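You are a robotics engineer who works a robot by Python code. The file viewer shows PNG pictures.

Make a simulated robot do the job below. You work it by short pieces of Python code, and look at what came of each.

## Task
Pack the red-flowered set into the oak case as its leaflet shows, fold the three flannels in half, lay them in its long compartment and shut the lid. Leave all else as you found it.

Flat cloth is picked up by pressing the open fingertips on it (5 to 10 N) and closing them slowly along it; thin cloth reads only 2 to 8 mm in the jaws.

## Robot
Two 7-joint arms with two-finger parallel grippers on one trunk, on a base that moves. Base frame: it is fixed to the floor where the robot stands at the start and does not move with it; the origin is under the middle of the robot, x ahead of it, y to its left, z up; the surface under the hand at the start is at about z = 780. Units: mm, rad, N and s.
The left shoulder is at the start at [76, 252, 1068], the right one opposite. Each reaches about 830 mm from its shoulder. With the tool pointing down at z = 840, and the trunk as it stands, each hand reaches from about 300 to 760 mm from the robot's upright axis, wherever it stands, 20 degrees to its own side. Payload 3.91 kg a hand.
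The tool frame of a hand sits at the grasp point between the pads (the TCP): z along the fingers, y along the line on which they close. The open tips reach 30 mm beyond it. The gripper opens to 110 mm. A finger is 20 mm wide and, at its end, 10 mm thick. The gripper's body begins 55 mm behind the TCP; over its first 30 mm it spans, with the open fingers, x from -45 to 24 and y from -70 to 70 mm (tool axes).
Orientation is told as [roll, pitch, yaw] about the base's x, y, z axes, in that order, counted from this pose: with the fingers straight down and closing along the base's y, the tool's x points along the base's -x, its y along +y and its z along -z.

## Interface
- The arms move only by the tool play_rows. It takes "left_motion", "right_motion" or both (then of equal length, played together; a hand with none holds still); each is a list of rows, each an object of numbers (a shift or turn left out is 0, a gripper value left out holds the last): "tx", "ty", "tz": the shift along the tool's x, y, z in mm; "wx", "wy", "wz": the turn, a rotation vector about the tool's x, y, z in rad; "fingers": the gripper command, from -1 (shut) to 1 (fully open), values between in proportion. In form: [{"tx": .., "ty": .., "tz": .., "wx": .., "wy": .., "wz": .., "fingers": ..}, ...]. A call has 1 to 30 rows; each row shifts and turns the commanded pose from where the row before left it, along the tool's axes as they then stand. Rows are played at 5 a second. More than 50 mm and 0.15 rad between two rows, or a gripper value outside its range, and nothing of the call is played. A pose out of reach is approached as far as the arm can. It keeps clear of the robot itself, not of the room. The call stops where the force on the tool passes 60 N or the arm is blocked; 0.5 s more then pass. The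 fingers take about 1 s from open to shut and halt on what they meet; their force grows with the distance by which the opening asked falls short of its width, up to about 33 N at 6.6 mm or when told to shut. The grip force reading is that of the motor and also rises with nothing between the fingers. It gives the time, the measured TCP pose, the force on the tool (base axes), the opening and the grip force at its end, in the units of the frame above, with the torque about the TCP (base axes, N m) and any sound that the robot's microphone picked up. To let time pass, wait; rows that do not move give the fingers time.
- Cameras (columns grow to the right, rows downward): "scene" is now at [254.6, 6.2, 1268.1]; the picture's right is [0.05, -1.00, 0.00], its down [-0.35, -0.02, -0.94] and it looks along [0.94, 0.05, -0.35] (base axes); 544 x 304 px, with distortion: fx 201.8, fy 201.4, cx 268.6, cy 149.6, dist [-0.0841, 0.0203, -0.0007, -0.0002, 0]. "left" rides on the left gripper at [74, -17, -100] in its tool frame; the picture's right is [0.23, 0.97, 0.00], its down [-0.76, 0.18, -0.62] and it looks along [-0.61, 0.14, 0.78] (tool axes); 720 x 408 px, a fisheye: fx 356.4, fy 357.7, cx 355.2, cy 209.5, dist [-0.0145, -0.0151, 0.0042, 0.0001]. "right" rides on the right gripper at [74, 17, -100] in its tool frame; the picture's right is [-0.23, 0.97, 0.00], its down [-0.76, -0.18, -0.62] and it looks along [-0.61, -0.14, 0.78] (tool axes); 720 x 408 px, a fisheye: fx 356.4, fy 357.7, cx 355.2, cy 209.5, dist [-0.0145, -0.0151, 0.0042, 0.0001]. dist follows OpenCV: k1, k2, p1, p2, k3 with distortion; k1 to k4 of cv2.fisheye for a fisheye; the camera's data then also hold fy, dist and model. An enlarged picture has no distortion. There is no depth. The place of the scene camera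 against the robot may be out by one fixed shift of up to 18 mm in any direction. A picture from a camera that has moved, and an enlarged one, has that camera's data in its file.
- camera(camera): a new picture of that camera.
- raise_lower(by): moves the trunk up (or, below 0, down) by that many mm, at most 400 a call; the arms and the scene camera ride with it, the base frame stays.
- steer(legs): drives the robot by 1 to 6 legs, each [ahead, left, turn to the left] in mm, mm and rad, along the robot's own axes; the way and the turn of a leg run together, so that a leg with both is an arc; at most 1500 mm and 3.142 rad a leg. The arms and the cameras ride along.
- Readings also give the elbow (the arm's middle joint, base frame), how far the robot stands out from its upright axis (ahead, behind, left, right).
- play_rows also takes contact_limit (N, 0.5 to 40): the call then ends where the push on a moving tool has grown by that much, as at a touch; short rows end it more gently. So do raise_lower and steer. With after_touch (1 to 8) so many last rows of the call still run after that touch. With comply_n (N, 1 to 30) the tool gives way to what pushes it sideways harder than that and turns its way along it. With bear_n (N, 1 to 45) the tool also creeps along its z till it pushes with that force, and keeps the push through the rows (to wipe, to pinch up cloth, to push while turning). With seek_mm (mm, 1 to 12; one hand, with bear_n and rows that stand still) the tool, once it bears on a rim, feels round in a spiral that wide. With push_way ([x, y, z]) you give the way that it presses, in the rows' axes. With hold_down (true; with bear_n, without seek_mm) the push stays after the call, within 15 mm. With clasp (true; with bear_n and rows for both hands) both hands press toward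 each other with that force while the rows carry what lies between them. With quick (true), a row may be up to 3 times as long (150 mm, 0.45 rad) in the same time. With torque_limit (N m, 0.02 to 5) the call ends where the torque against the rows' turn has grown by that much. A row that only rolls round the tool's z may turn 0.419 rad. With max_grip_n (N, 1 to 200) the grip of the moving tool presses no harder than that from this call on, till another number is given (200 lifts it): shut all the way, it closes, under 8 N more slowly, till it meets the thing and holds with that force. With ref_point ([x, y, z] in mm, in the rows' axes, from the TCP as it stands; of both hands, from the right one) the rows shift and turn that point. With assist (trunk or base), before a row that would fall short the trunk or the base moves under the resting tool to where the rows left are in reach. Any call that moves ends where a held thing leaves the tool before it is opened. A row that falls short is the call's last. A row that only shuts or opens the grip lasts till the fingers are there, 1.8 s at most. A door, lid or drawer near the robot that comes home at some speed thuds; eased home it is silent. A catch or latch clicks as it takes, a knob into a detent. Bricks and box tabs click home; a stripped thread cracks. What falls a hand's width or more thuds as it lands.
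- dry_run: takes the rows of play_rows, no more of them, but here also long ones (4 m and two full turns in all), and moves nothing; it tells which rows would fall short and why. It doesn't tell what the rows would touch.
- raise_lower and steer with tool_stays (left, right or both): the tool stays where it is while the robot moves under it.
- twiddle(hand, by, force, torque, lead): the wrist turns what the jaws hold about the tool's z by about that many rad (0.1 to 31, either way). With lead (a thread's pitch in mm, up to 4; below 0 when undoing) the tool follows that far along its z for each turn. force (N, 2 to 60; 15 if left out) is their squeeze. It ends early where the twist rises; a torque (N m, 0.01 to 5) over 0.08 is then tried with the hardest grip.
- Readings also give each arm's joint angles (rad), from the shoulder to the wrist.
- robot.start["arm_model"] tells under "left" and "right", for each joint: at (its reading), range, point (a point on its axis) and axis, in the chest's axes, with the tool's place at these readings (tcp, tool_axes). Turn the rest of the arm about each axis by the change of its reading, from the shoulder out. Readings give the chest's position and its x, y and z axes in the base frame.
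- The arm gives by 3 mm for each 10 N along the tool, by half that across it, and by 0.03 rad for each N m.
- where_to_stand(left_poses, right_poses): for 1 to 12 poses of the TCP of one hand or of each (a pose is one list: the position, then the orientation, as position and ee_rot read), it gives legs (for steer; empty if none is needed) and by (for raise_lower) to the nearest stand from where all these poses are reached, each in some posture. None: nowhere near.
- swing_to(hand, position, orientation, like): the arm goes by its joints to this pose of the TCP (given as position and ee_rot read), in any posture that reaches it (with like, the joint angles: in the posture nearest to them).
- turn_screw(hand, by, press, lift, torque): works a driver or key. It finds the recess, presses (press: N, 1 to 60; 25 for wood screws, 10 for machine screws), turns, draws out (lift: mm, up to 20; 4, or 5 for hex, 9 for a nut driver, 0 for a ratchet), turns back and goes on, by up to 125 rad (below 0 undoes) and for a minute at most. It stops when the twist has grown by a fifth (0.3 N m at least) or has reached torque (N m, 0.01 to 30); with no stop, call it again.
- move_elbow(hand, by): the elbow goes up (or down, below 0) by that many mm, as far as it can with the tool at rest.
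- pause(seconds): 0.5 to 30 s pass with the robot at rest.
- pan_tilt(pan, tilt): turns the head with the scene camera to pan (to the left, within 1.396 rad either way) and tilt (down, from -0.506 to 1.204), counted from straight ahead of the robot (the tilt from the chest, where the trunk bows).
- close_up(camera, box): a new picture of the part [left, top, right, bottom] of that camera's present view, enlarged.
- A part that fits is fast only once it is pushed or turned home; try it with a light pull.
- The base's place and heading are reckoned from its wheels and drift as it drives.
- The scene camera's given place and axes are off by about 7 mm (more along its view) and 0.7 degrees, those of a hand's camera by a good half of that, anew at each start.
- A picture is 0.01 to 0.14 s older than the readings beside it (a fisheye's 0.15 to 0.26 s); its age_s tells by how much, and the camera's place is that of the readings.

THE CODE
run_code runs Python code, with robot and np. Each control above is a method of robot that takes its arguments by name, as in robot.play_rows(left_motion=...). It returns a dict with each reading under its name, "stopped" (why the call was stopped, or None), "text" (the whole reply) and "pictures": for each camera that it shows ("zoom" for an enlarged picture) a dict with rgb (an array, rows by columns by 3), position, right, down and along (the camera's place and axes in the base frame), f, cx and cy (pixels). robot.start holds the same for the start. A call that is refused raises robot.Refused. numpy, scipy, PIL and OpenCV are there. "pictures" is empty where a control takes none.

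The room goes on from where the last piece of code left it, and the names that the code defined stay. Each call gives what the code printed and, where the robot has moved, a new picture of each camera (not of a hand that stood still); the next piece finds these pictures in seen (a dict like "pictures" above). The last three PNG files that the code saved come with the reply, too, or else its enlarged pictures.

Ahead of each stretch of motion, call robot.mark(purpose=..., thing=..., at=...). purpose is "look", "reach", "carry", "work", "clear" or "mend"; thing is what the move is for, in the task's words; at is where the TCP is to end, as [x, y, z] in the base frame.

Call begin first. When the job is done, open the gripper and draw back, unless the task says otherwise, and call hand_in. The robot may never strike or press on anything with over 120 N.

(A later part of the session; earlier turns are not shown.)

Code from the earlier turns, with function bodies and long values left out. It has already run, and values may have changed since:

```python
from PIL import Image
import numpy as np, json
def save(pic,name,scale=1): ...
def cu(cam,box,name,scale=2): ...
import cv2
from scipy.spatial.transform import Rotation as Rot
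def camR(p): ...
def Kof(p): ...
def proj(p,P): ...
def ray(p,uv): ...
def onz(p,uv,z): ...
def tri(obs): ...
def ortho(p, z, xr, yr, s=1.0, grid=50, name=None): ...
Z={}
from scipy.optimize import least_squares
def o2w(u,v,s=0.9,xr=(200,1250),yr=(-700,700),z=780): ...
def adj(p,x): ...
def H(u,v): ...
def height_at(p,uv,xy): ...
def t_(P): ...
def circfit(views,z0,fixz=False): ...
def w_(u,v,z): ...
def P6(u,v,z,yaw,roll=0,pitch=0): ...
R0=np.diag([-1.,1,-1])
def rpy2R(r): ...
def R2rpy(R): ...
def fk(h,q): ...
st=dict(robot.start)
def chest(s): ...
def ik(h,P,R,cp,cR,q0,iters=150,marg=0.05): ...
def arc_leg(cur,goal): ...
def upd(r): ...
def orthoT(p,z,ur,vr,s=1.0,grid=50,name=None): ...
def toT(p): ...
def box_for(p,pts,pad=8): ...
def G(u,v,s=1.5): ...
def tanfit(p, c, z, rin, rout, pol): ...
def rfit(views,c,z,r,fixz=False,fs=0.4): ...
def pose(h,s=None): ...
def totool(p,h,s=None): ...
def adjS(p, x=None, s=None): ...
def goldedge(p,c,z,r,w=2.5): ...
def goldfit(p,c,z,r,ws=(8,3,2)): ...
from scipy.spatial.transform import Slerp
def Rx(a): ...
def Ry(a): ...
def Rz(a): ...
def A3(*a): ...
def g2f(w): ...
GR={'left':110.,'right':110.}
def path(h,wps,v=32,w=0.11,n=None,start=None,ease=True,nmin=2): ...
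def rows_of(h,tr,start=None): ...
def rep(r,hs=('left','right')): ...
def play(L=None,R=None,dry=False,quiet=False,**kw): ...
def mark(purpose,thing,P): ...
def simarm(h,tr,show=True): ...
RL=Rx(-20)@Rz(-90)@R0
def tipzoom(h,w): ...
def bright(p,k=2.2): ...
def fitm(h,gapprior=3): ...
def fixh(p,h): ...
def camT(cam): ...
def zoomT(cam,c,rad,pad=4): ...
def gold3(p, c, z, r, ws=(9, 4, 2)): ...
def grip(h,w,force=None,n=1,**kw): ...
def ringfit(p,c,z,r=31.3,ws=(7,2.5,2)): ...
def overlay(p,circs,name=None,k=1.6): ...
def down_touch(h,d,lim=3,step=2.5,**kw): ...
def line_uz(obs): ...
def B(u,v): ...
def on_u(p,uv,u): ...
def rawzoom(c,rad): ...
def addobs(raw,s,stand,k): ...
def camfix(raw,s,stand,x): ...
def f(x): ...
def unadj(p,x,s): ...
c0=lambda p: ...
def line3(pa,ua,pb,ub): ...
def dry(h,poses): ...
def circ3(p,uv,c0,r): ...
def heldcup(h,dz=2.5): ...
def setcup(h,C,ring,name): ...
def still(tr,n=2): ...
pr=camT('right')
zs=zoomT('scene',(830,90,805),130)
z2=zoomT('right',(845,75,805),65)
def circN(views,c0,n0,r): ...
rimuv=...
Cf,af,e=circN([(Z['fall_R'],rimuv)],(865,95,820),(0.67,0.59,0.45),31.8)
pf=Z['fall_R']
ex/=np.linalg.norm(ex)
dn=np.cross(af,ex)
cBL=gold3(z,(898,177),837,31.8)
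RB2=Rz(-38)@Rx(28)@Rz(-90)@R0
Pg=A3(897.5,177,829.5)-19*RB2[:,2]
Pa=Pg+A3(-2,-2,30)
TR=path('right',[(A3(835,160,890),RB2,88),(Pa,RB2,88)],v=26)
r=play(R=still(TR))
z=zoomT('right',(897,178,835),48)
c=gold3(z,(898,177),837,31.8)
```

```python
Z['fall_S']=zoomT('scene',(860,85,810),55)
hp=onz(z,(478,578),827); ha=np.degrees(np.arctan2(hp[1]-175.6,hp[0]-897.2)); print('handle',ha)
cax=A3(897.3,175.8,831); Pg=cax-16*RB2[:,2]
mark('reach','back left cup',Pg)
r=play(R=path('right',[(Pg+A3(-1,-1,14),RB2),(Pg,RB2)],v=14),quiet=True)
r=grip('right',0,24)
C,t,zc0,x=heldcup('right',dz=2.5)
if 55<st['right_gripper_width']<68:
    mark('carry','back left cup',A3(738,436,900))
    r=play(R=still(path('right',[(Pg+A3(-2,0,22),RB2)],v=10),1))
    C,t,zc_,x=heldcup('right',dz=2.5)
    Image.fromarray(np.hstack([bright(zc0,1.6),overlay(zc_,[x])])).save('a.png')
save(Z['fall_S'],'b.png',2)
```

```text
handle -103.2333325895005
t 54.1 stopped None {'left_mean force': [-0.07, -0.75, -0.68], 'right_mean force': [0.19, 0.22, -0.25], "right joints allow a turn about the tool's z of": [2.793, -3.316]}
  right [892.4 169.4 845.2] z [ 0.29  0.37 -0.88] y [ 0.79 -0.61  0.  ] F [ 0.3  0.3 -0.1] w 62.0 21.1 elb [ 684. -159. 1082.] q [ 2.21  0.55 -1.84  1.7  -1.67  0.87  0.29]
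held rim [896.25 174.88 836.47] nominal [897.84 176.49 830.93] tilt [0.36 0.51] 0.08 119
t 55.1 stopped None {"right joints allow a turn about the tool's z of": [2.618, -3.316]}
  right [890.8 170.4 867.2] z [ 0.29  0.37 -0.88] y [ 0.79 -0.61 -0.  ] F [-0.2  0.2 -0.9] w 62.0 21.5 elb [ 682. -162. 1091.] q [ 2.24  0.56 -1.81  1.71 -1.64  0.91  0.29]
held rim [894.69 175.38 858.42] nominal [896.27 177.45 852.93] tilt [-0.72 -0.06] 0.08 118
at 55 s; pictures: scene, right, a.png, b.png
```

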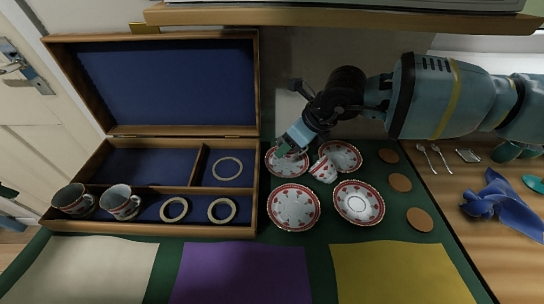

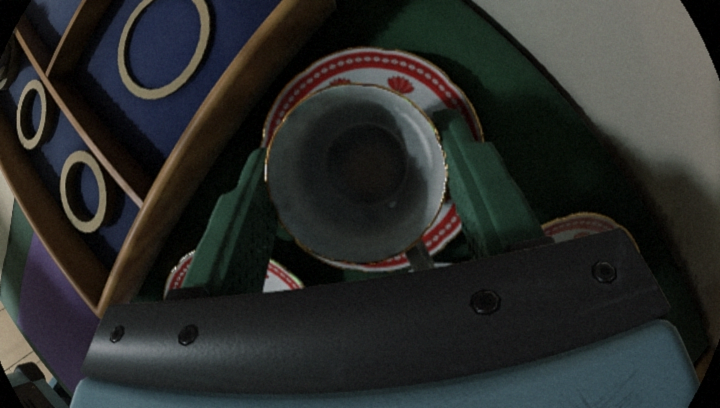

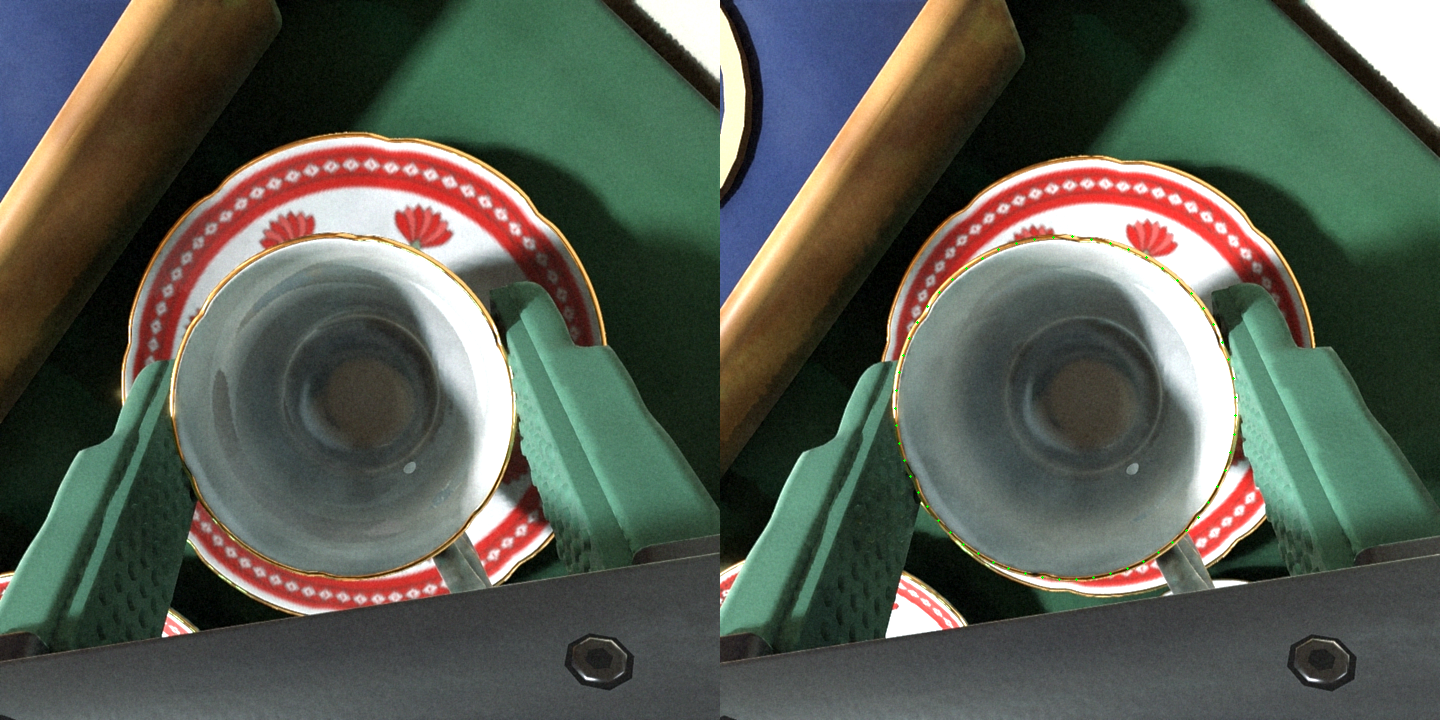

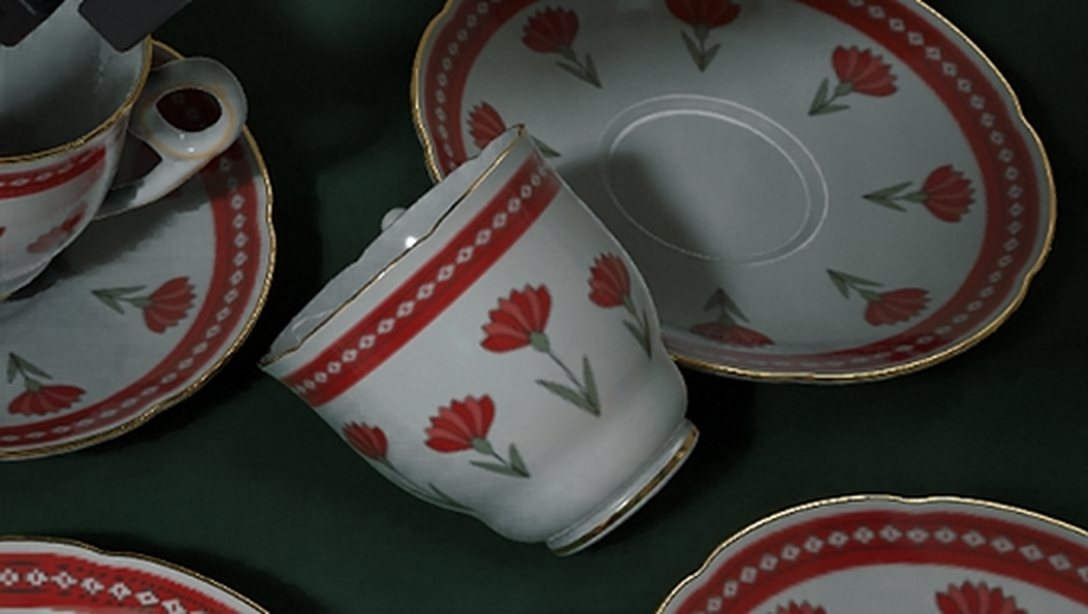

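```python
Rp=Rz(-90-ha)@RB2
P,R=pose('right')
hov=A3(737,385,899)
TR=path('right',[(A3(835,185,880),RB2),(A3(765,235,900),Rp),(hov,Rp)],v=24)
simarm('right',TR)
r=play(R=still(TR,2))
C,t,zc_,x=heldcup('right',dz=8)
zr=zoomT('right',(742,442,796),50); xr,e=ringfit(zr,(742,442),795.5); print(xr,e)
Image.fromarray(np.hstack([overlay(zc_,[x]),overlay(zr,[xr])])).save('a.png')
```

```text
[885. 171. 868.] 0.0 [ 2.25  0.57 -1.81  1.73 -1.65  0.91  0.31] elb [ 682. -164. 1093.] wr [ 830.  101. 1036.]
[854. 178. 875.] 0.0 [ 2.28  0.59 -1.82  1.86 -1.7   0.92  0.44] elb [ 678. -170. 1101.] wr [ 799.  108. 1043.]
[813. 195. 886.] 0.0 [ 2.31  0.59 -1.81  1.99 -1.73  0.94  0.51] elb [ 676. -170. 1110.] wr [ 763.  121. 1054.]
[775. 221. 898.] 0.0 [ 2.33  0.54 -1.79  2.06 -1.71  0.95  0.5 ] elb [ 681. -157. 1118.] wr [ 733.  143. 1066.]
[757. 254. 900.] 0.0 [ 2.33  0.46 -1.78  2.06 -1.71  0.95  0.54] elb [ 693. -130. 1121.] wr [ 720.  173. 1068.]
[746. 293. 900.] 0.0 [ 2.33  0.34 -1.76  2.01 -1.74  0.97  0.63] elb [ 705.  -91. 1123.] wr [ 709.  212. 1068.]
[739. 340. 900.] 0.0 [ 2.32  0.19 -1.75  1.92 -1.75  0.98  0.69] elb [ 713.  -45. 1123.] wr [ 702.  259. 1067.]
[737. 378. 899.] 0.0 [ 2.31  0.08 -1.74  1.82 -1.74  0.99  0.7 ] elb [ 715.   -7. 1121.] wr [ 700.  297. 1067.]
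[737. 385. 899.] 0.1 [ 2.31  0.06 -1.74  1.8  -1.74  0.99  0.7 ] elb [ 714.    0. 1120.] wr [ 700.  304. 1067.]
t 58.8 stopped None {'left_mean force': [-0.11, -0.66, -0.65], 'right_mean force': [0.03, 0.09, -0.85], "right joints allow a turn about the tool's z of": [2.967, -3.665]}
  right [738.2 386.5 897.7] z [ 0.2   0.42 -0.89] y [ 0.91 -0.42  0.  ] F [-0.1 -0.2 -0.6] w 62.0 21.7 elb [ 714.    2. 1119.] q [ 2.31  0.05 -1.74  1.79 -1.74  0.99  0.7 ]
held rim [740.3  392.02 889.76] nominal [741.96 394.45 888.89] tilt [-2.05  0.84] 0.1 118
[746.83 439.25  31.26 795.5 ] 0.01
at 59 s; pictures: scene, right, a.png
```

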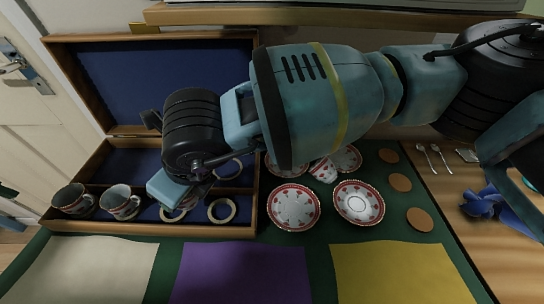

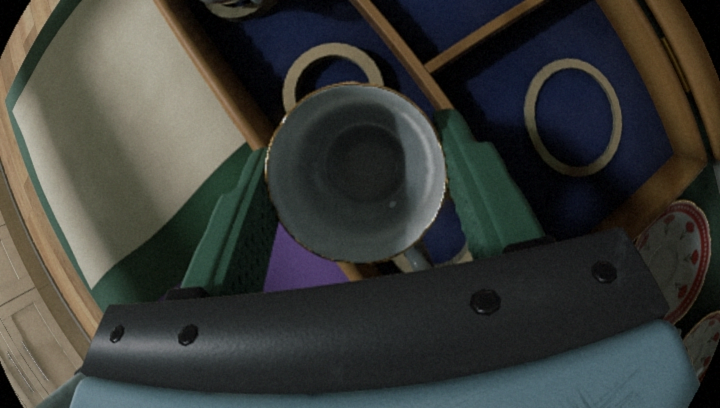

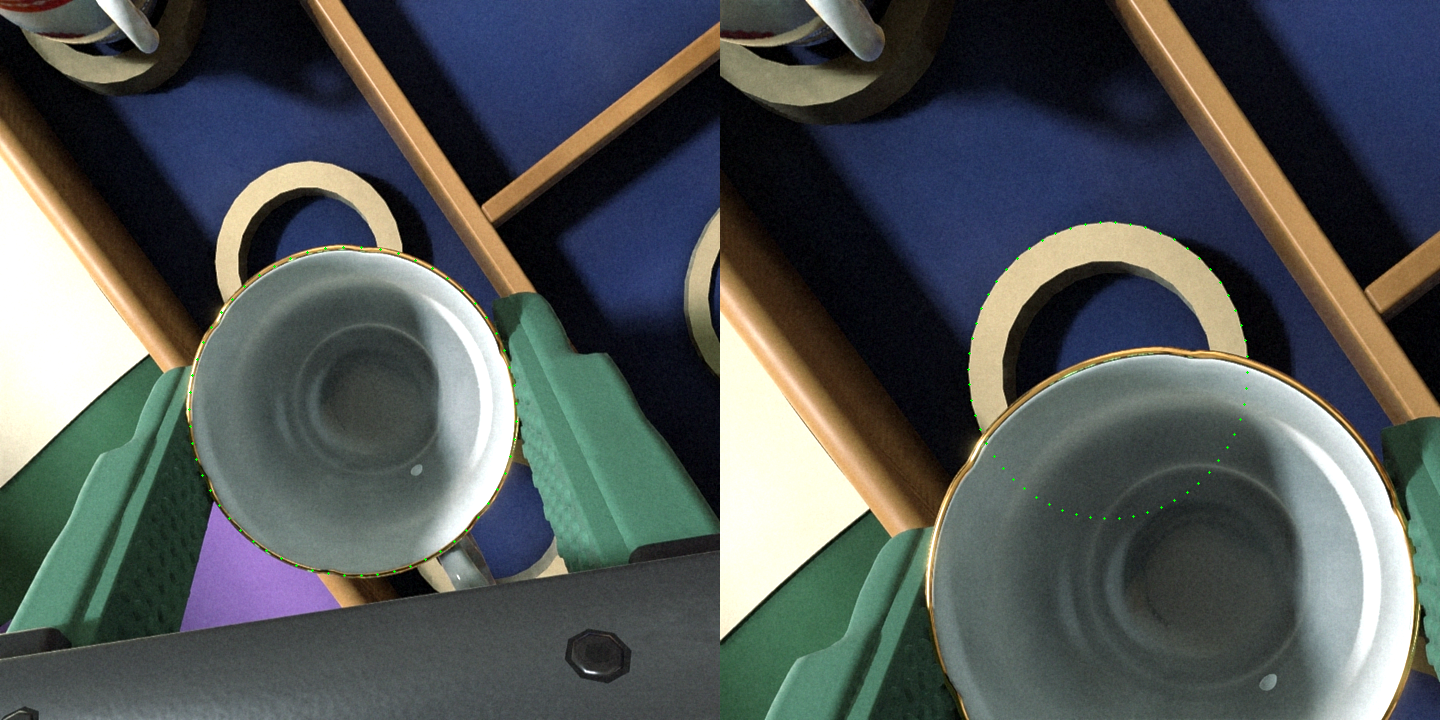

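```python
Z['R_sring']=zoomT('right',(865,338,795),90); print('saucer ring',ringfit(Z['R_sring'],(866,337),790,40)); save(Z['R_sring'],'a.png',1.5)
Rring=(746.8,439.25)
P,R=pose('right'); dP=A3(Rring[0]-C[0],Rring[1]-C[1],0)
mark('carry','back left cup',P+dP+A3(0,0,844-C[2]))
play(R=path('right',[(P+0.85*dP+A3(0,0,-5),R),(P+dP+A3(0,0,-22),R),(P+dP+A3(0,0,849-C[2]),R)],v=15),quiet=True)
r=down_touch('right',10,lim=3,step=2); print('rim z',C[2]+pose('right')[0][2]-P[2])
C2,t,zc_,x=heldcup('right',dz=8)
zs=zoomT('scene',(742,442,815),55); Image.fromarray(bright(zs,2)).resize((1088,614),Image.LANCZOS).save('b.png')
```

```text
saucer ring (array([873.01, 335.98,  40.49, 790.  ]), np.float64(0.17))
t 62.1 stopped stopped in row 5 (right hand): the force on the tool changed by as much as was asked; the commanded pose now lies on the row's line, as far along as the tool got {"right joints allow a turn about the tool's z of": [2.793, -3.665], 'stopped in row 5 (right hand)': "the force on the tool changed by as much as was asked; the commanded pose now lies on the row's line, as far along as the tool got"}
  right [744.2 433.3 851.5] z [ 0.2   0.42 -0.89] y [ 0.91 -0.42  0.01] F [0.1 0.2 0.4] w 62.0 21.2 elb [ 712.   53. 1089.] q [ 2.22 -0.1  -1.79  1.6  -1.8   0.94  0.69]
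rim z 843.5625237525587
held rim [746.67 438.79 843.22] nominal [748.05 441.33 842.69] tilt [-0.89  0.02] 0.08 118
at 62 s; pictures: scene, right, a.png, b.png
```

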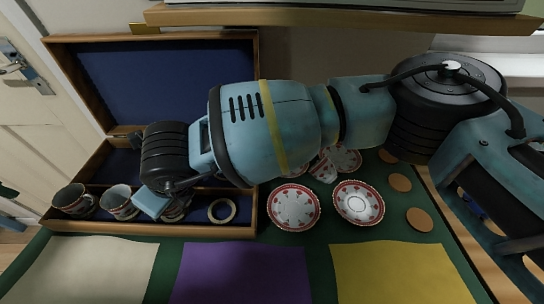

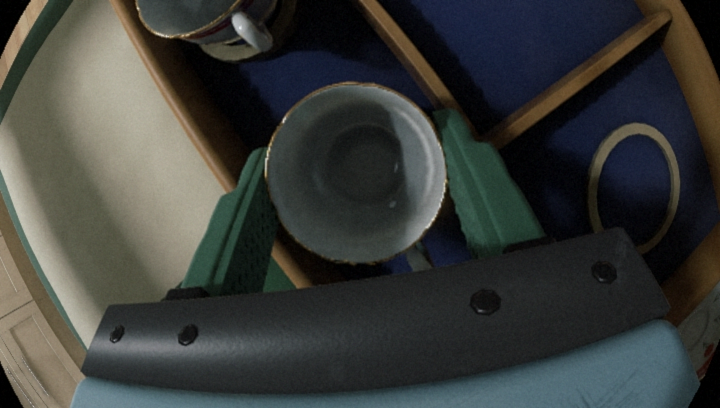

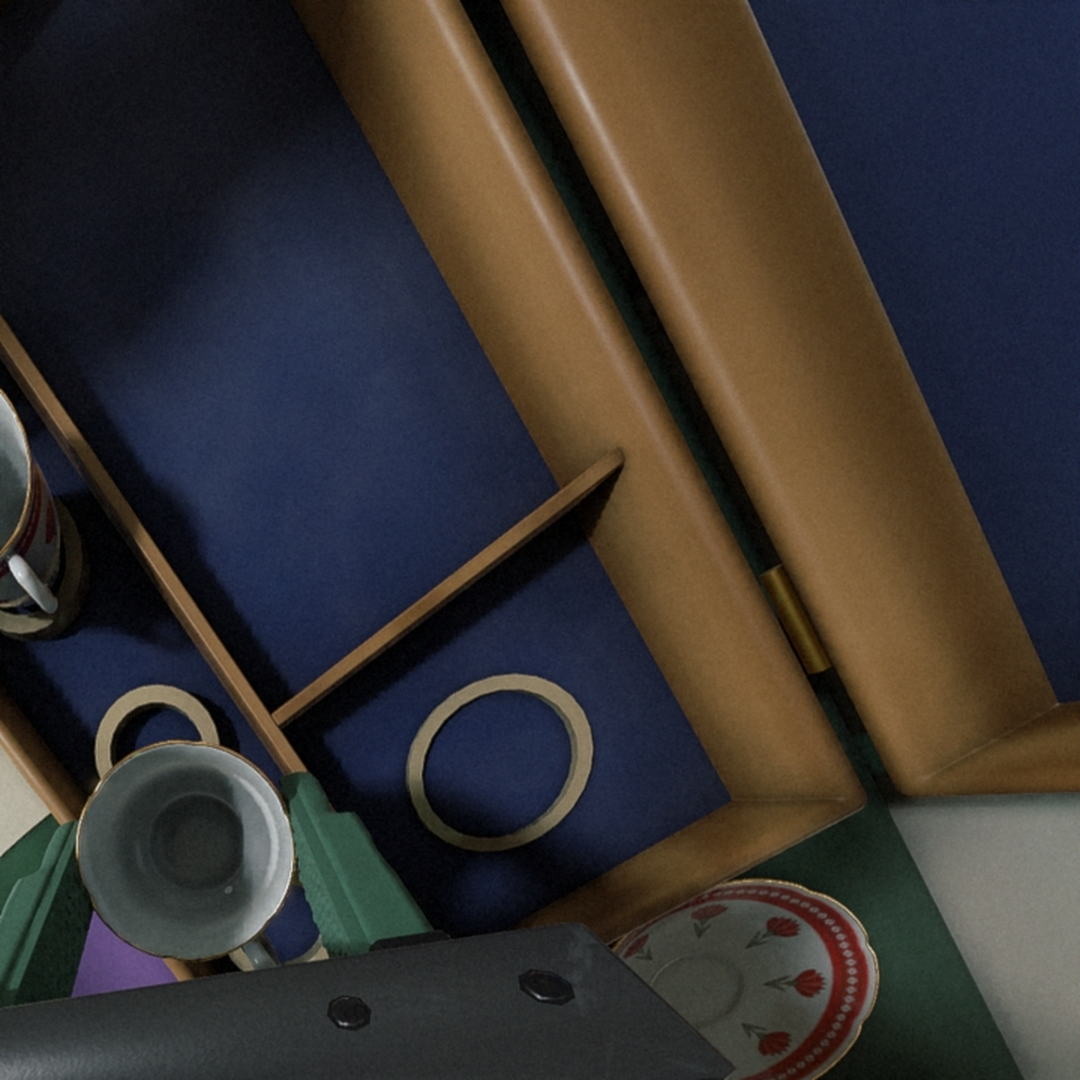

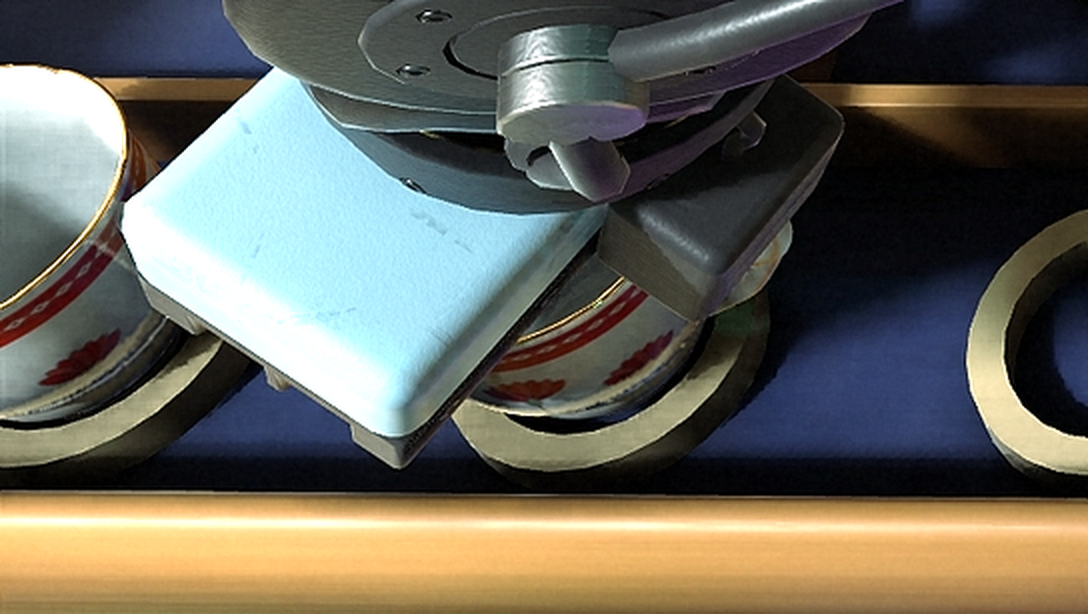

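```python
def nrm(a): a=np.array(a,float); return a/np.linalg.norm(a)
def cupgrasp(Cf,af,hang,lam=40,psi=15,below=8,back=17):
    a=nrm(af); ex=nrm(np.cross(a,[0,0,1])); dn=np.cross(a,ex)
    h=dn*np.cos(np.radians(hang))+ex*np.sin(np.radians(hang)); b=np.cross(a,h)
    Q=np.stack([b,-h,a])   # maps b->u, h->-v, a->z
    l,p=np.radians(lam),np.radians(psi); o=-dn*np.cos(p)-ex*np.sin(p)
    w=a*np.cos(l)+o*np.sin(l); x=o*np.cos(l)-a*np.sin(l); z=-w; y=np.cross(z,x); R=np.stack([x,y,z],1)
    return Cf-below*a+back*w,R,Q
Pg,Rg,Q=cupgrasp(Cf,af,44); Rpl=Q@Rg; print(Pg,'\n',Rg,'\n',Rpl,np.degrees(Rot.from_matrix(Q).magnitude()))
Pa=Pg-45*Rg[:,2]
Ppl=A3(741,333,845)+Q@(Pg-Cf); print(Ppl)
ps=[(A3(700,420,930),RL),(A3(800,210,900),Rg),(Pa,Rg),(Pg,Rg),(Pg+A3(-10,0,40),Rg),(A3(780,200,900),Rpl),(Ppl+A3(0,0,50),Rpl),(Ppl,Rpl)]
for (p,_),(q,e,er,pts) in zip(ps,simarm('left',[(p,R,0) for p,R in ps],False)): print(p.round(),round(e,1),q,'elb',pts[3].round(),'wr',pts[5].round())
RS=Ry(-20)@R0; print(RS[:,2])
ps=[(A3(735,420,890),Rp),(A3(700,150,900),Rz(-50)@RS),(A3(690,-60,880),RS),(A3(720,18,812),RS),(A3(870,26,812),RS),(A3(712,160,812),Rz(20)@RS),(A3(850,165,812),Rz(20)@RS),(A3(825,337,830),RS),(A3(825,337,880),RS),(A3(920,-125,806),RS)]
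for (p,_),(q,e,er,pts) in zip(ps,simarm('right',[(p,R,0) for p,R in ps],False)): print(p.round(),round(e,1),q,'elb',pts[3].round(),'wr',pts[5].round())
dry('right',ps[:9])
# compartment
p=Z['R_sring']
for n,uv,zz in [('floor BR',(731,800),787),('floor BL',(590,538),787),('top BR inner',(848,803),826),('div back end',(622,460),819),('div front end',(279,727),819)]: print(n,onz(p,G(*uv),zz))
```

```text
[867.26 104.2  826.32] 
 [[-0.74 -0.64 -0.18]
 [-0.52  0.73 -0.44]
 [ 0.42 -0.24 -0.88]] 
 [[-0.37  0.87  0.31]
 [ 0.67  0.48 -0.56]
 [-0.64  0.   -0.77]] 110.0276383593796
[735.7  342.56 850.02]
[700. 420. 930.] 0.2 [ 1.93  1.01 -1.2   2.28  1.74 -1.47 -0.31] elb [ 578.  760. 1038.] wr [ 700.  485. 1108.]
[800. 210. 900.] 0.0 [ 2.    0.32 -1.39  1.58  1.78 -1.34  1.88] elb [ 703.  571. 1028.] wr [ 834.  294. 1067.]
[875. 124. 866.] 0.1 [ 1.99 -0.07 -1.41  0.92  1.78 -1.35  1.59] elb [ 709.  443. 1024.] wr [ 909.  209. 1033.]
[867. 104. 826.] 0.1 [ 1.93 -0.12 -1.44  0.86  1.75 -1.29  1.57] elb [ 702.  424. 1005.] wr [901. 189. 993.]
[857. 104. 866.] 0.1 [ 1.99 -0.09 -1.42  0.97  1.76 -1.33  1.66] elb [ 708.  437. 1023.] wr [ 891.  189. 1033.]
[780. 200. 900.] 0.0 [ 2.1   0.46 -1.6   2.04  1.13 -0.95  0.64] elb [ 692.  614. 1054.] wr [ 721.  307. 1045.]
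[736. 343. 900.] 0.1 [ 2.11  0.95 -1.62  2.36  1.23 -0.88  0.45] elb [ 596.  747. 1059.] wr [ 676.  449. 1045.]
[736. 343. 850.] 0.0 [ 2.    0.94 -1.68  2.34  1.07 -0.82  0.47] elb [ 596.  745. 1034.] wr [677. 449. 995.]
[ 0.34  0.   -0.94]
[735. 420. 890.] 0.0 [ 2.28 -0.05 -1.74  1.69 -1.75  0.98  0.7 ] elb [ 712.   36. 1112.] wr [ 698.  339. 1058.]
[700. 150. 900.] 0.1 [ 2.54  0.32 -1.91  2.19 -1.52  1.5  -0.46] elb [ 687.  -88. 1186.] wr [ 658.  200. 1079.]
[690. -60. 880.] 19.0 [ 2.73  1.29 -2.25  2.46 -1.84  1.26 -1.95] elb [ 492. -325. 1115.] wr [ 650.  -65. 1060.]
[720.  18. 812.] 0.1 [ 2.48  0.89 -2.27  2.42 -2.13  1.14 -1.48] elb [ 606. -255. 1125.] wr [655.  18. 991.]
[870.  26. 812.] 0.0 [ 2.43  0.69 -2.21  1.87 -1.84  0.96 -1.85] elb [ 652. -203. 1130.] wr [805.  26. 990.]
[712. 160. 812.] 0.0 [ 2.42  0.44 -2.14  2.31 -2.07  1.07 -1.48] elb [ 689. -130. 1140.] wr [651. 138. 990.]
[850. 165. 812.] 0.1 [ 2.41  0.39 -2.15  1.83 -1.79  0.9  -1.95] elb [ 696. -113. 1137.] wr [789. 143. 991.]
[825. 337. 830.] 0.0 [ 2.35 -0.12 -2.    1.47 -1.66  1.15 -1.5 ] elb [ 707.   56. 1125.] wr [ 760.  337. 1008.]
[825. 337. 880.] 0.0 [ 2.43 -0.09 -1.94  1.48 -1.59  1.21 -1.54] elb [ 702.   49. 1153.] wr [ 760.  337. 1058.]
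[ 920. -125.  806.] 0.0 [ 2.42  0.9  -2.26  1.6  -1.64  0.85 -2.4 ] elb [ 607. -257. 1113.] wr [ 855. -125.  984.]
DRY right hand would fall short: row 3, 4 (row 3: joint 4 at its end (1 is at the shoulder); short by 83.0 mm and 0.349 rad; another posture of the arm reaches the last pose; with assist the robot looks for a place from which the rows are in reach)
floor BR [947.79 260.18 787.  ]
floor BL [950.41 395.95 787.  ]
top BR inner [945.39 259.18 826.  ]
div back end [942.25 411.08 819.  ]
div front end [796.45 410.44 819.  ]
at 62 s; pictures: scene
```

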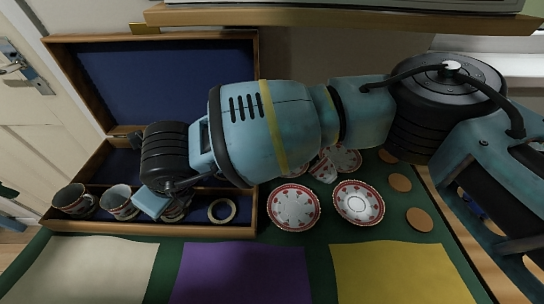

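```python
P,R=pose('right')
TR=path('right',[(P+A3(0,-3,32),R,68),(A3(750,300,895),Rz(20)@R,80),(A3(790,50,885),Rz(-35)@RS,100),(A3(815,-110,870),RS,110)],v=34)
TLp=path('left',[(A3(690,430,930),RL,75),(A3(790,215,900),Rz(-25)@Rg,82),(Pa,Rg,82)],v=32)
PL0,RL0=pose('left'); TL=[(PL0,RL0,GR['left'])]*4+TLp
print(len(TL),len(TR))
print('min gap',min(np.linalg.norm(TL[min(i,len(TL)-1)][0]-TR[min(i,len(TR)-1)][0]) for i in range(30)))
simarm('right',TR); r1=play(L=TL,dry=True); r2=play(R=TR,dry=True); r3=play(TL,TR,dry=True)
```

```text
42 28
min gap 287.7380562214685
[744. 433. 859.] 0.1 [ 2.23 -0.1  -1.78  1.61 -1.79  0.95  0.69] elb [ 712.   52. 1093.] wr [ 706.  353. 1027.]
[746. 387. 892.] 0.0 [ 2.27  0.07 -1.73  1.74 -1.67  0.96  0.46] elb [ 716.   -2. 1108.] wr [ 720.  303. 1060.]
[754. 260. 895.] 0.0 [ 2.29  0.4  -1.73  1.93 -1.48  1.04 -0.11] elb [ 700. -113. 1112.] wr [ 747.  189. 1071.]
[765. 182. 893.] 0.0 [ 2.37  0.49 -1.8   1.97 -1.47  1.24 -0.5 ] elb [ 686. -142. 1131.] wr [ 753.  155. 1080.]
[779. 111. 889.] 0.0 [ 2.44  0.57 -1.9   2.04 -1.59  1.37 -0.84] elb [ 670. -166. 1147.] wr [ 747.  124. 1075.]
[794.  23. 883.] 0.0 [ 2.5   0.77 -2.02  2.15 -1.79  1.37 -1.26] elb [ 631. -223. 1147.] wr [ 737.   54. 1062.]
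[810. -77. 873.] 0.0 [ 2.54  1.12 -2.1   2.12 -1.83  1.19 -1.97] elb [ 549. -298. 1119.] wr [ 745.  -70. 1052.]
[ 815. -110.  870.] 0.1 [ 2.54  1.2  -2.12  2.07 -1.8   1.14 -2.22] elb [ 525. -312. 1110.] wr [ 750. -110. 1048.]
DRY 42 left hand would fall short: row 17, 18, 19, 20, 21, 22, 23, 24, 25, 26, 27, 28, 29, 30 (row 17: the arm would meet the other arm; short by 17.0 mm and 0.07 rad; the last pose is in reach with the trunk moved by -200.0 mm; with assist the robot looks for a place from which the rows are in reach)
DRY 28 every row is in reach
DRY 42 every row is in reach
at 62 s; pictures: scene
```

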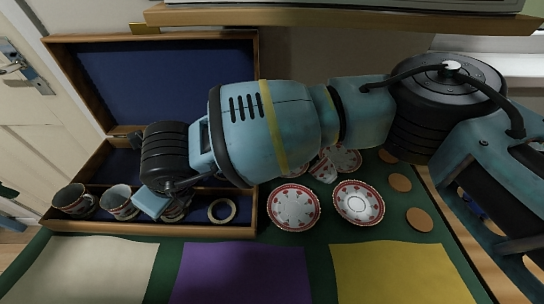

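```python
P,R=pose('right')
mark('clear','back left cup',A3(815,-110,870))
r=grip('right',68,n=2)
TR=path('right',[(P+A3(0,-3,32),R,68),(A3(735,300,890),Rz(20)@R,80),(A3(768,50,880),Rz(-35)@RS,100),(A3(815,-110,870),RS,110)],v=36,w=0.135)
TLp=path('left',[(A3(690,430,930),Rz(50)@RL,75),(A3(790,215,900),Rz(-20)@Rg,82),(Pa,Rg,82)],v=34,w=0.135)
TL=[(PL0,RL0,GR['left'])]*3+TLp
print(len(TL),len(TR),'min gap',min(np.linalg.norm(TL[min(i,len(TL)-1)][0]-TR[min(i,len(TR)-1)][0]) for i in range(30)))
d=play(TL,TR,dry=True)
if 'every row' in d['text']:
    mark('mend','fallen cup',Pa)
    r=play(still(TL),TR)
    z=zoomT('left',(860,88,808),52); Z['fall_L']=z; Image.fromarray(bright(z,1.5)).resize((1080,1080),Image.LANCZOS).save('a.png')
```

```text
t 62.6 stopped None {'left_mean force': [-0.05, -0.59, -0.55], 'right_mean force': [0.24, 0.09, 0.12], "right joints allow a turn about the tool's z of": [2.793, -3.665]}
  right [744.1 433.4 851.4] z [ 0.2   0.42 -0.89] y [ 0.91 -0.42  0.01] F [ 0.   0.2 -0.1] w 68.0 0.0 elb [ 712.   53. 1089.] q [ 2.22 -0.1  -1.79  1.6  -1.8   0.94  0.69]
30 24 min gap 241.8516741398627
DRY 30 every row is in reach
t 69.7 stopped None {'left_mean force': [0.14, -0.49, -0.79], 'right_mean force': [-0.06, 0.36, -0.43], "left joints allow a turn about the tool's z of": [4.538, -1.396], "right joints allow a turn about the tool's z of": [5.236, -0.698]}
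  left [874.8 123.8 866.2] z [-0.18 -0.45 -0.88] y [-0.64  0.73 -0.24] F [ 0.3 -0.3 -0.9] w 80.4 0.0 elb [ 707.  441. 1011.] q [ 1.94 -0.08 -1.3   0.92  1.67 -1.4   1.6 ]
  right [ 815.4 -110.1  868.9] z [ 0.34 -0.   -0.94] y [-0.  1. -0.] F [-0.1  0.3 -0.6] w 109.2 0.0 elb [ 526. -312. 1105.] q [ 2.51  1.21 -2.08  2.07 -1.8   1.16 -2.23]
at 70 s; pictures: scene, right, left, a.png
```

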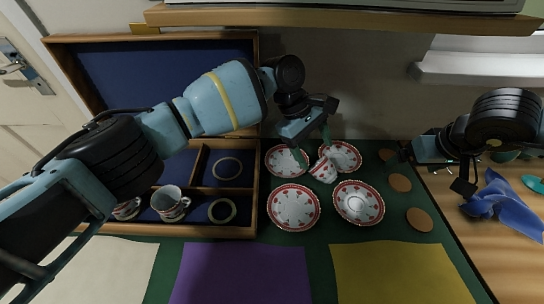

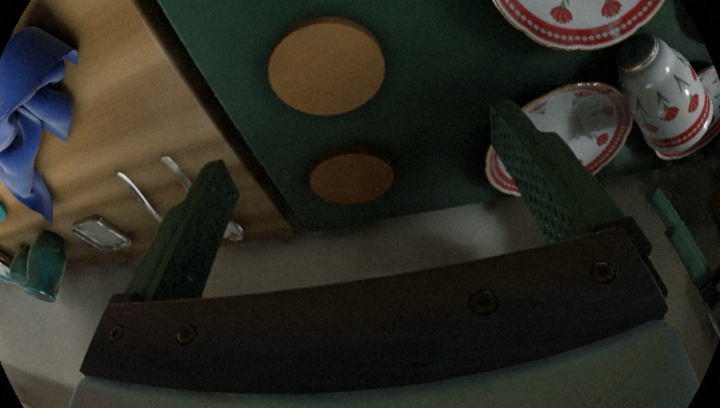

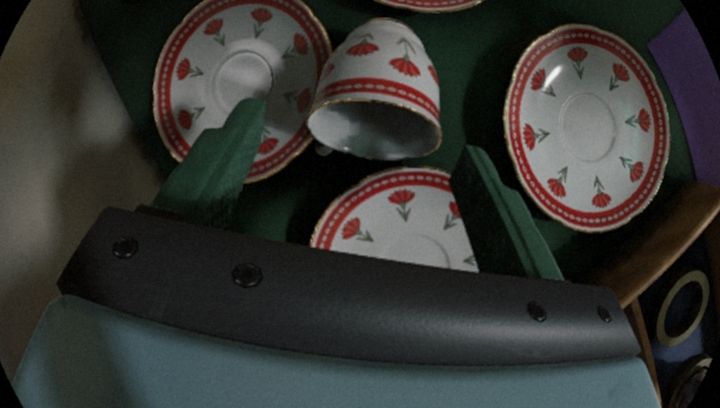

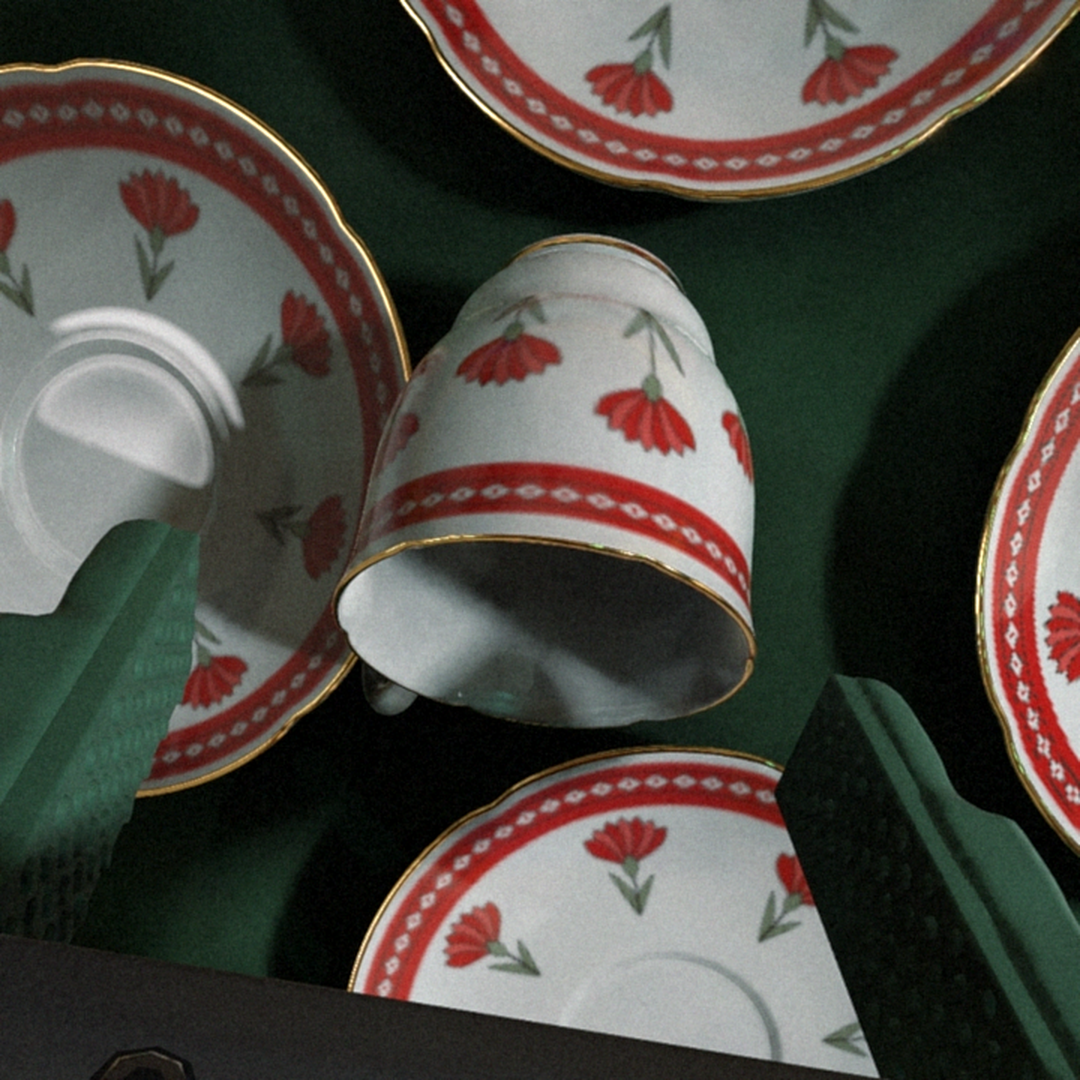

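```python
rimL=[G(*a) for a in [(336,603),(352,573),(410,544),(490,537),(570,543),(650,562),(720,602),(752,650),(742,685),(700,710),(650,721),(590,728),(520,720),(440,702),(370,667),(345,635)]]
Cf2,af2,e=circN([(Z['fall_L'],rimL)],Cf,af,31.8); print(Cf2,af2,e,np.degrees(np.arccos(af2@af)))
Pg2,Rg2,Q2=cupgrasp(Cf2,af2,44); print(Pg2,np.degrees(Rot.from_matrix(Rg2@Rg.T).magnitude()))
for sg in(-1,1):
    c=np.array([Pg2+Rg2@A3(x,sg*y,30) for x in(-10,10) for y in(40,50)]); print(c)
for c in [(896,177),(759,171),(917,23)]: print(goldfit(camT('left'),c,793,60.8))
```

```text
[866.89 107.81 811.83] [0.61 0.67 0.41] 0.85 0.5141523790221139
[864.94 109.86 823.52] 0.5171484137974087
[[892.95  72.86 802.41]
 [899.39  65.58 804.76]
 [878.05  62.32 810.57]
 [884.49  55.04 812.93]]
[[841.44 131.09 783.55]
 [835.   138.37 781.19]
 [826.54 120.55 791.72]
 [820.1  127.83 789.36]]
(array([896.18, 183.71,  62.74, 793.  ]), np.float64(0.13), 27)
(array([758.74, 171.39,  57.61, 793.  ]), np.float64(0.78), 110)
(array([914.2 ,  29.37,  61.7 , 793.  ]), np.float64(0.28), 76)
at 70 s; pictures: none, as the robot has not moved
```

```python
mark('mend','fallen cup',Pg2)
r=play(L=path('left',[(Pg2-18*Rg2[:,2],Rg2),(Pg2,Rg2)],v=9),contact_limit=6)
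if not r['stopped']:
    r=grip('left',0,24)
    if 55<st['left_gripper_width']<68:
        r=play(L=still(path('left',[(Pg2+A3(-4,3,35),Rg2)],v=12),1))
        P,R=pose('left'); c=P+R@Rg2.T@(Cf2-Pg2)
        z=zoomT('left',c,45); an=np.linspace(0,2*np.pi,50); e1=nrm(np.cross(af2,[0,0,1])); e2=np.cross(af2,e1)
        im=bright(z,1.5)
        for u,v in proj(z,c+31.8*(np.outer(np.cos(an),e1)+np.outer(np.sin(an),e2))): cv2.circle(im,(int(u),int(v)),1,(0,255,0),-1)
        Image.fromarray(im).save('a.png')
```

```text
t 72.0 stopped None {"left joints allow a turn about the tool's z of": [4.538, -1.396]}
  left [864.9 110.4 823.5] z [-0.18 -0.44 -0.88] y [-0.65  0.72 -0.23] F [ 0.5 -0.4 -1. ] w 80.4 0.0 elb [701. 431. 993.] q [ 1.89 -0.1  -1.37  0.9   1.66 -1.33  1.6 ]
t 73.4 stopped None {'left_mean force': [0.16, -0.49, -0.9], 'right_mean force': [-0.09, 0.36, -0.39], "left joints allow a turn about the tool's z of": [4.538, -1.396]}
  left [865.3 110.2 823.6] z [-0.17 -0.44 -0.88] y [-0.65  0.73 -0.23] F [ 0.3 -0.3 -1. ] w 61.6 19.2 elb [702. 432. 993.] q [ 1.89 -0.1  -1.37  0.91  1.65 -1.33  1.6 ]
t 74.6 stopped None {"left joints allow a turn about the tool's z of": [4.538, -1.396]}
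  left [860.6 112.3 858.4] z [-0.17 -0.44 -0.88] y [-0.65  0.73 -0.23] F [ 0.2 -0.2 -1.4] w 61.6 20.2 elb [ 705.  440. 1007.] q [ 1.93 -0.08 -1.34  0.98  1.66 -1.37  1.66]
at 75 s; pictures: scene, left, a.png
```

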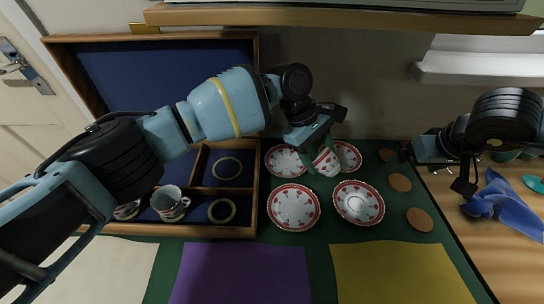

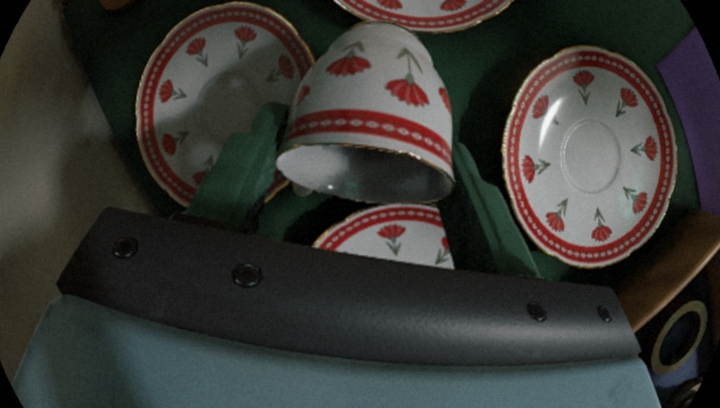

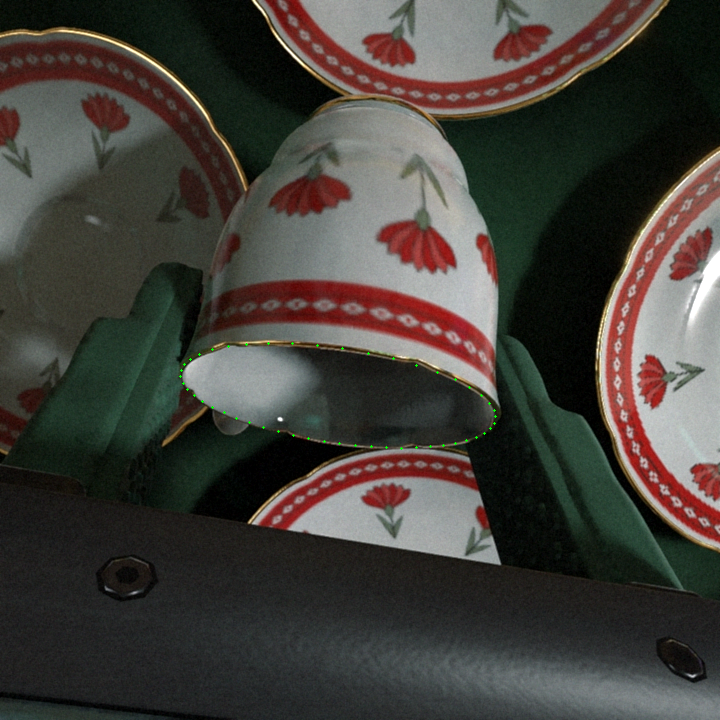

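```python
Rpl=Q2@Rg2; off=Q2@(Pg2-Cf2)
Rmid=Slerp([0,1],Rot.from_matrix([Rg2,Rpl]))(0.45).as_matrix()
hov=A3(741,334,893)+off
TL=path('left',[(A3(810,140,885),Rmid),(A3(755,215,900),Rpl),(hov,Rpl)],v=24,w=0.12)
simarm('left',TL); d=play(L=TL,dry=True)
if 'every row' in d['text']:
    mark('carry','fallen cup',hov)
    r=play(L=still(TL))
    P,R=pose('left'); c=P+R@Rg2.T@(Cf2-Pg2); z=zoomT('left',c,42)
    e=goldedge(z,c[:2],c[2],31.8,3); C,t,m=circ3(z,e,c,31.8); print(C,c,t,m,len(e))
    zr=zoomT('left',(741,334,796),45); xr,e=ringfit(zr,(741,334),795.5); print(xr,e)
    Image.fromarray(np.hstack([overlay(z,[(C[0],C[1],31.8,C[2])]),overlay(zr,[xr])])).save('a.png')
```

```text
[859. 113. 859.] 0.0 [ 1.93 -0.07 -1.34  1.    1.65 -1.37  1.66] elb [ 706.  442. 1008.] wr [ 890.  195. 1028.]
[841. 119. 870.] 0.0 [ 1.95  0.   -1.37  1.21  1.58 -1.34  1.54] elb [ 710.  466. 1013.] wr [ 857.  196. 1043.]
[815. 136. 883.] 0.0 [ 1.99  0.12 -1.42  1.51  1.45 -1.29  1.34] elb [ 712.  504. 1023.] wr [ 804.  211. 1057.]
[789. 158. 892.] 0.0 [ 2.02  0.24 -1.46  1.78  1.3  -1.21  1.12] elb [ 709.  545. 1031.] wr [ 754.  241. 1060.]
[765. 192. 899.] 0.0 [ 2.03  0.4  -1.51  2.03  1.15 -1.11  0.85] elb [ 697.  597. 1036.] wr [ 711.  289. 1053.]
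[747. 247. 900.] 0.0 [ 2.03  0.61 -1.54  2.23  1.1  -1.01  0.64] elb [ 667.  662. 1038.] wr [ 688.  354. 1045.]
[737. 328. 899.] 0.0 [ 2.03  0.9  -1.54  2.35  1.2  -0.94  0.47] elb [ 609.  735. 1043.] wr [ 678.  435. 1044.]
[736. 344. 898.] 0.1 [ 2.03  0.95 -1.54  2.36  1.22 -0.92  0.42] elb [ 594.  748. 1045.] wr [ 676.  450. 1043.]
DRY 27 every row is in reach
t 80.4 stopped None {'left_mean force': [-0.8, -1.22, -1.48], 'right_mean force': [0.06, 0.28, -0.36], "left joints allow a turn about the tool's z of": [4.014, -2.618]}
  left [737.  345.4 896.9] z [ 0.3  -0.57 -0.77] y [ 0.88  0.48 -0.01] F [-0.5 -1.6 -1.5] w 61.6 19.5 elb [ 593.  749. 1042.] q [ 2.01  0.96 -1.53  2.35  1.24 -0.92  0.4 ]
[742.31 336.57 891.45] [742.2  335.77 891.85] [0.81 0.26] 0.16 94
[742.81 330.95  31.59 795.5 ] 0.08
at 80 s; pictures: scene, left, a.png
```

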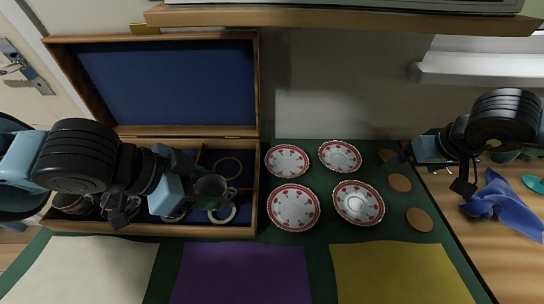

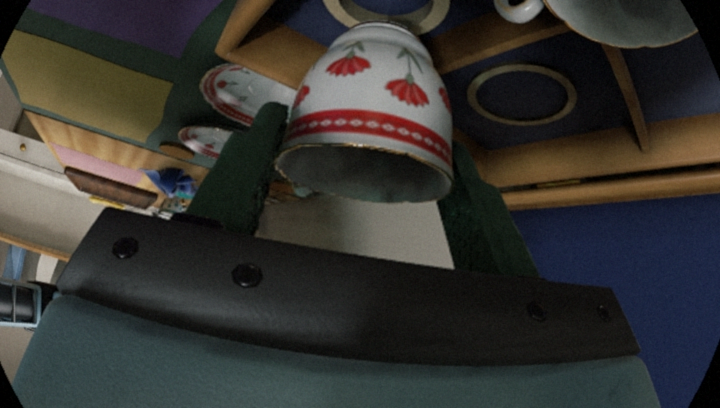

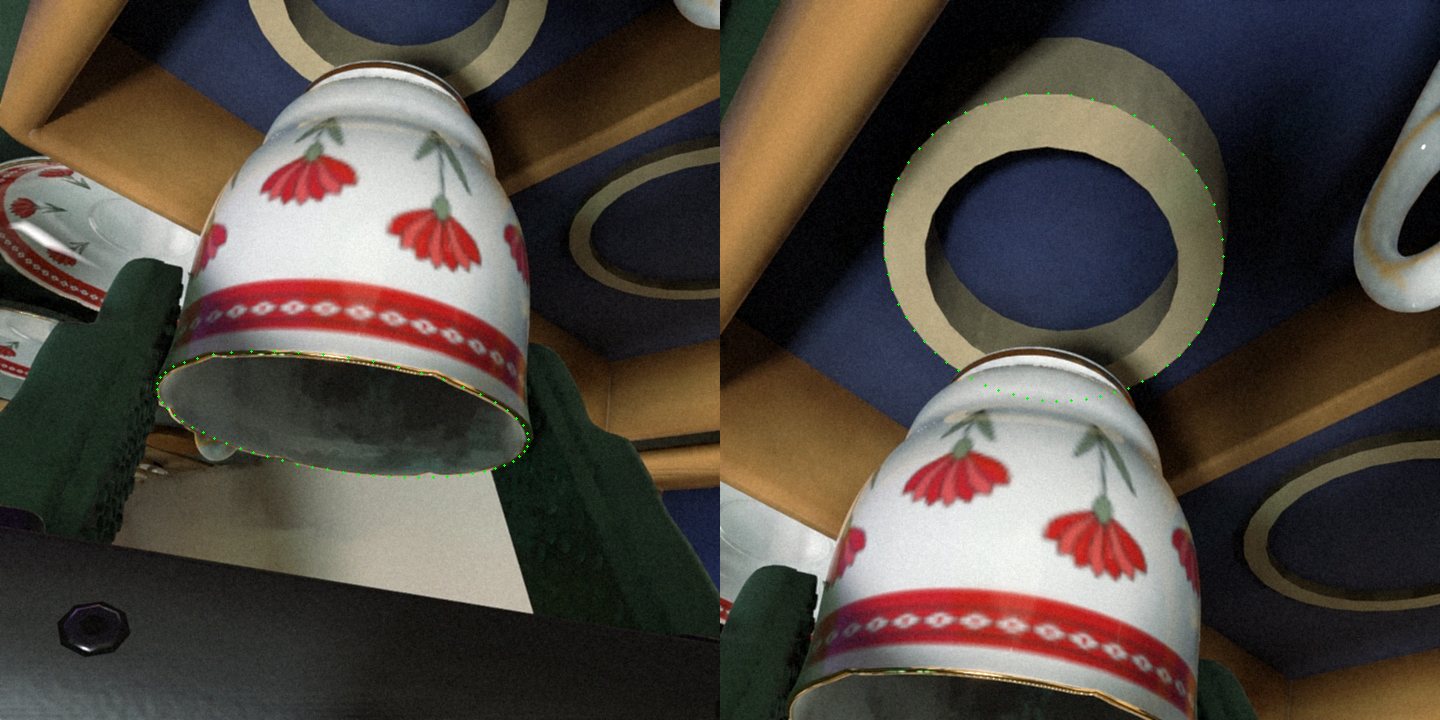

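```python
zrim=setcup('left',C,(742.4,331.6),'fallen cup')
zs=zoomT('scene',(742,360,825),85); Image.fromarray(bright(zs,2)).resize((1088,614),Image.LANCZOS).save('b.png')
```

```text
t 82.9 stopped stopped in row 4 (left hand): the force on the tool changed by as much as was asked; the commanded pose now lies on the row's line, as far along as the tool got {"left joints allow a turn about the tool's z of": [4.363, -3.316], 'stopped in row 4 (left hand)': "the force on the tool changed by as much as was asked; the commanded pose now lies on the row's line, as far along as the tool got"}
  left [737.8 339.6 851.4] z [ 0.3  -0.57 -0.77] y [ 0.88  0.48 -0.01] F [-0.7 -1.3 -0.6] w 61.6 20.4 elb [ 596.  743. 1020.] q [ 1.92  0.93 -1.59  2.32  1.09 -0.86  0.42]
rim z 845.9464744100777
at 83 s; pictures: scene, left, b.png
```

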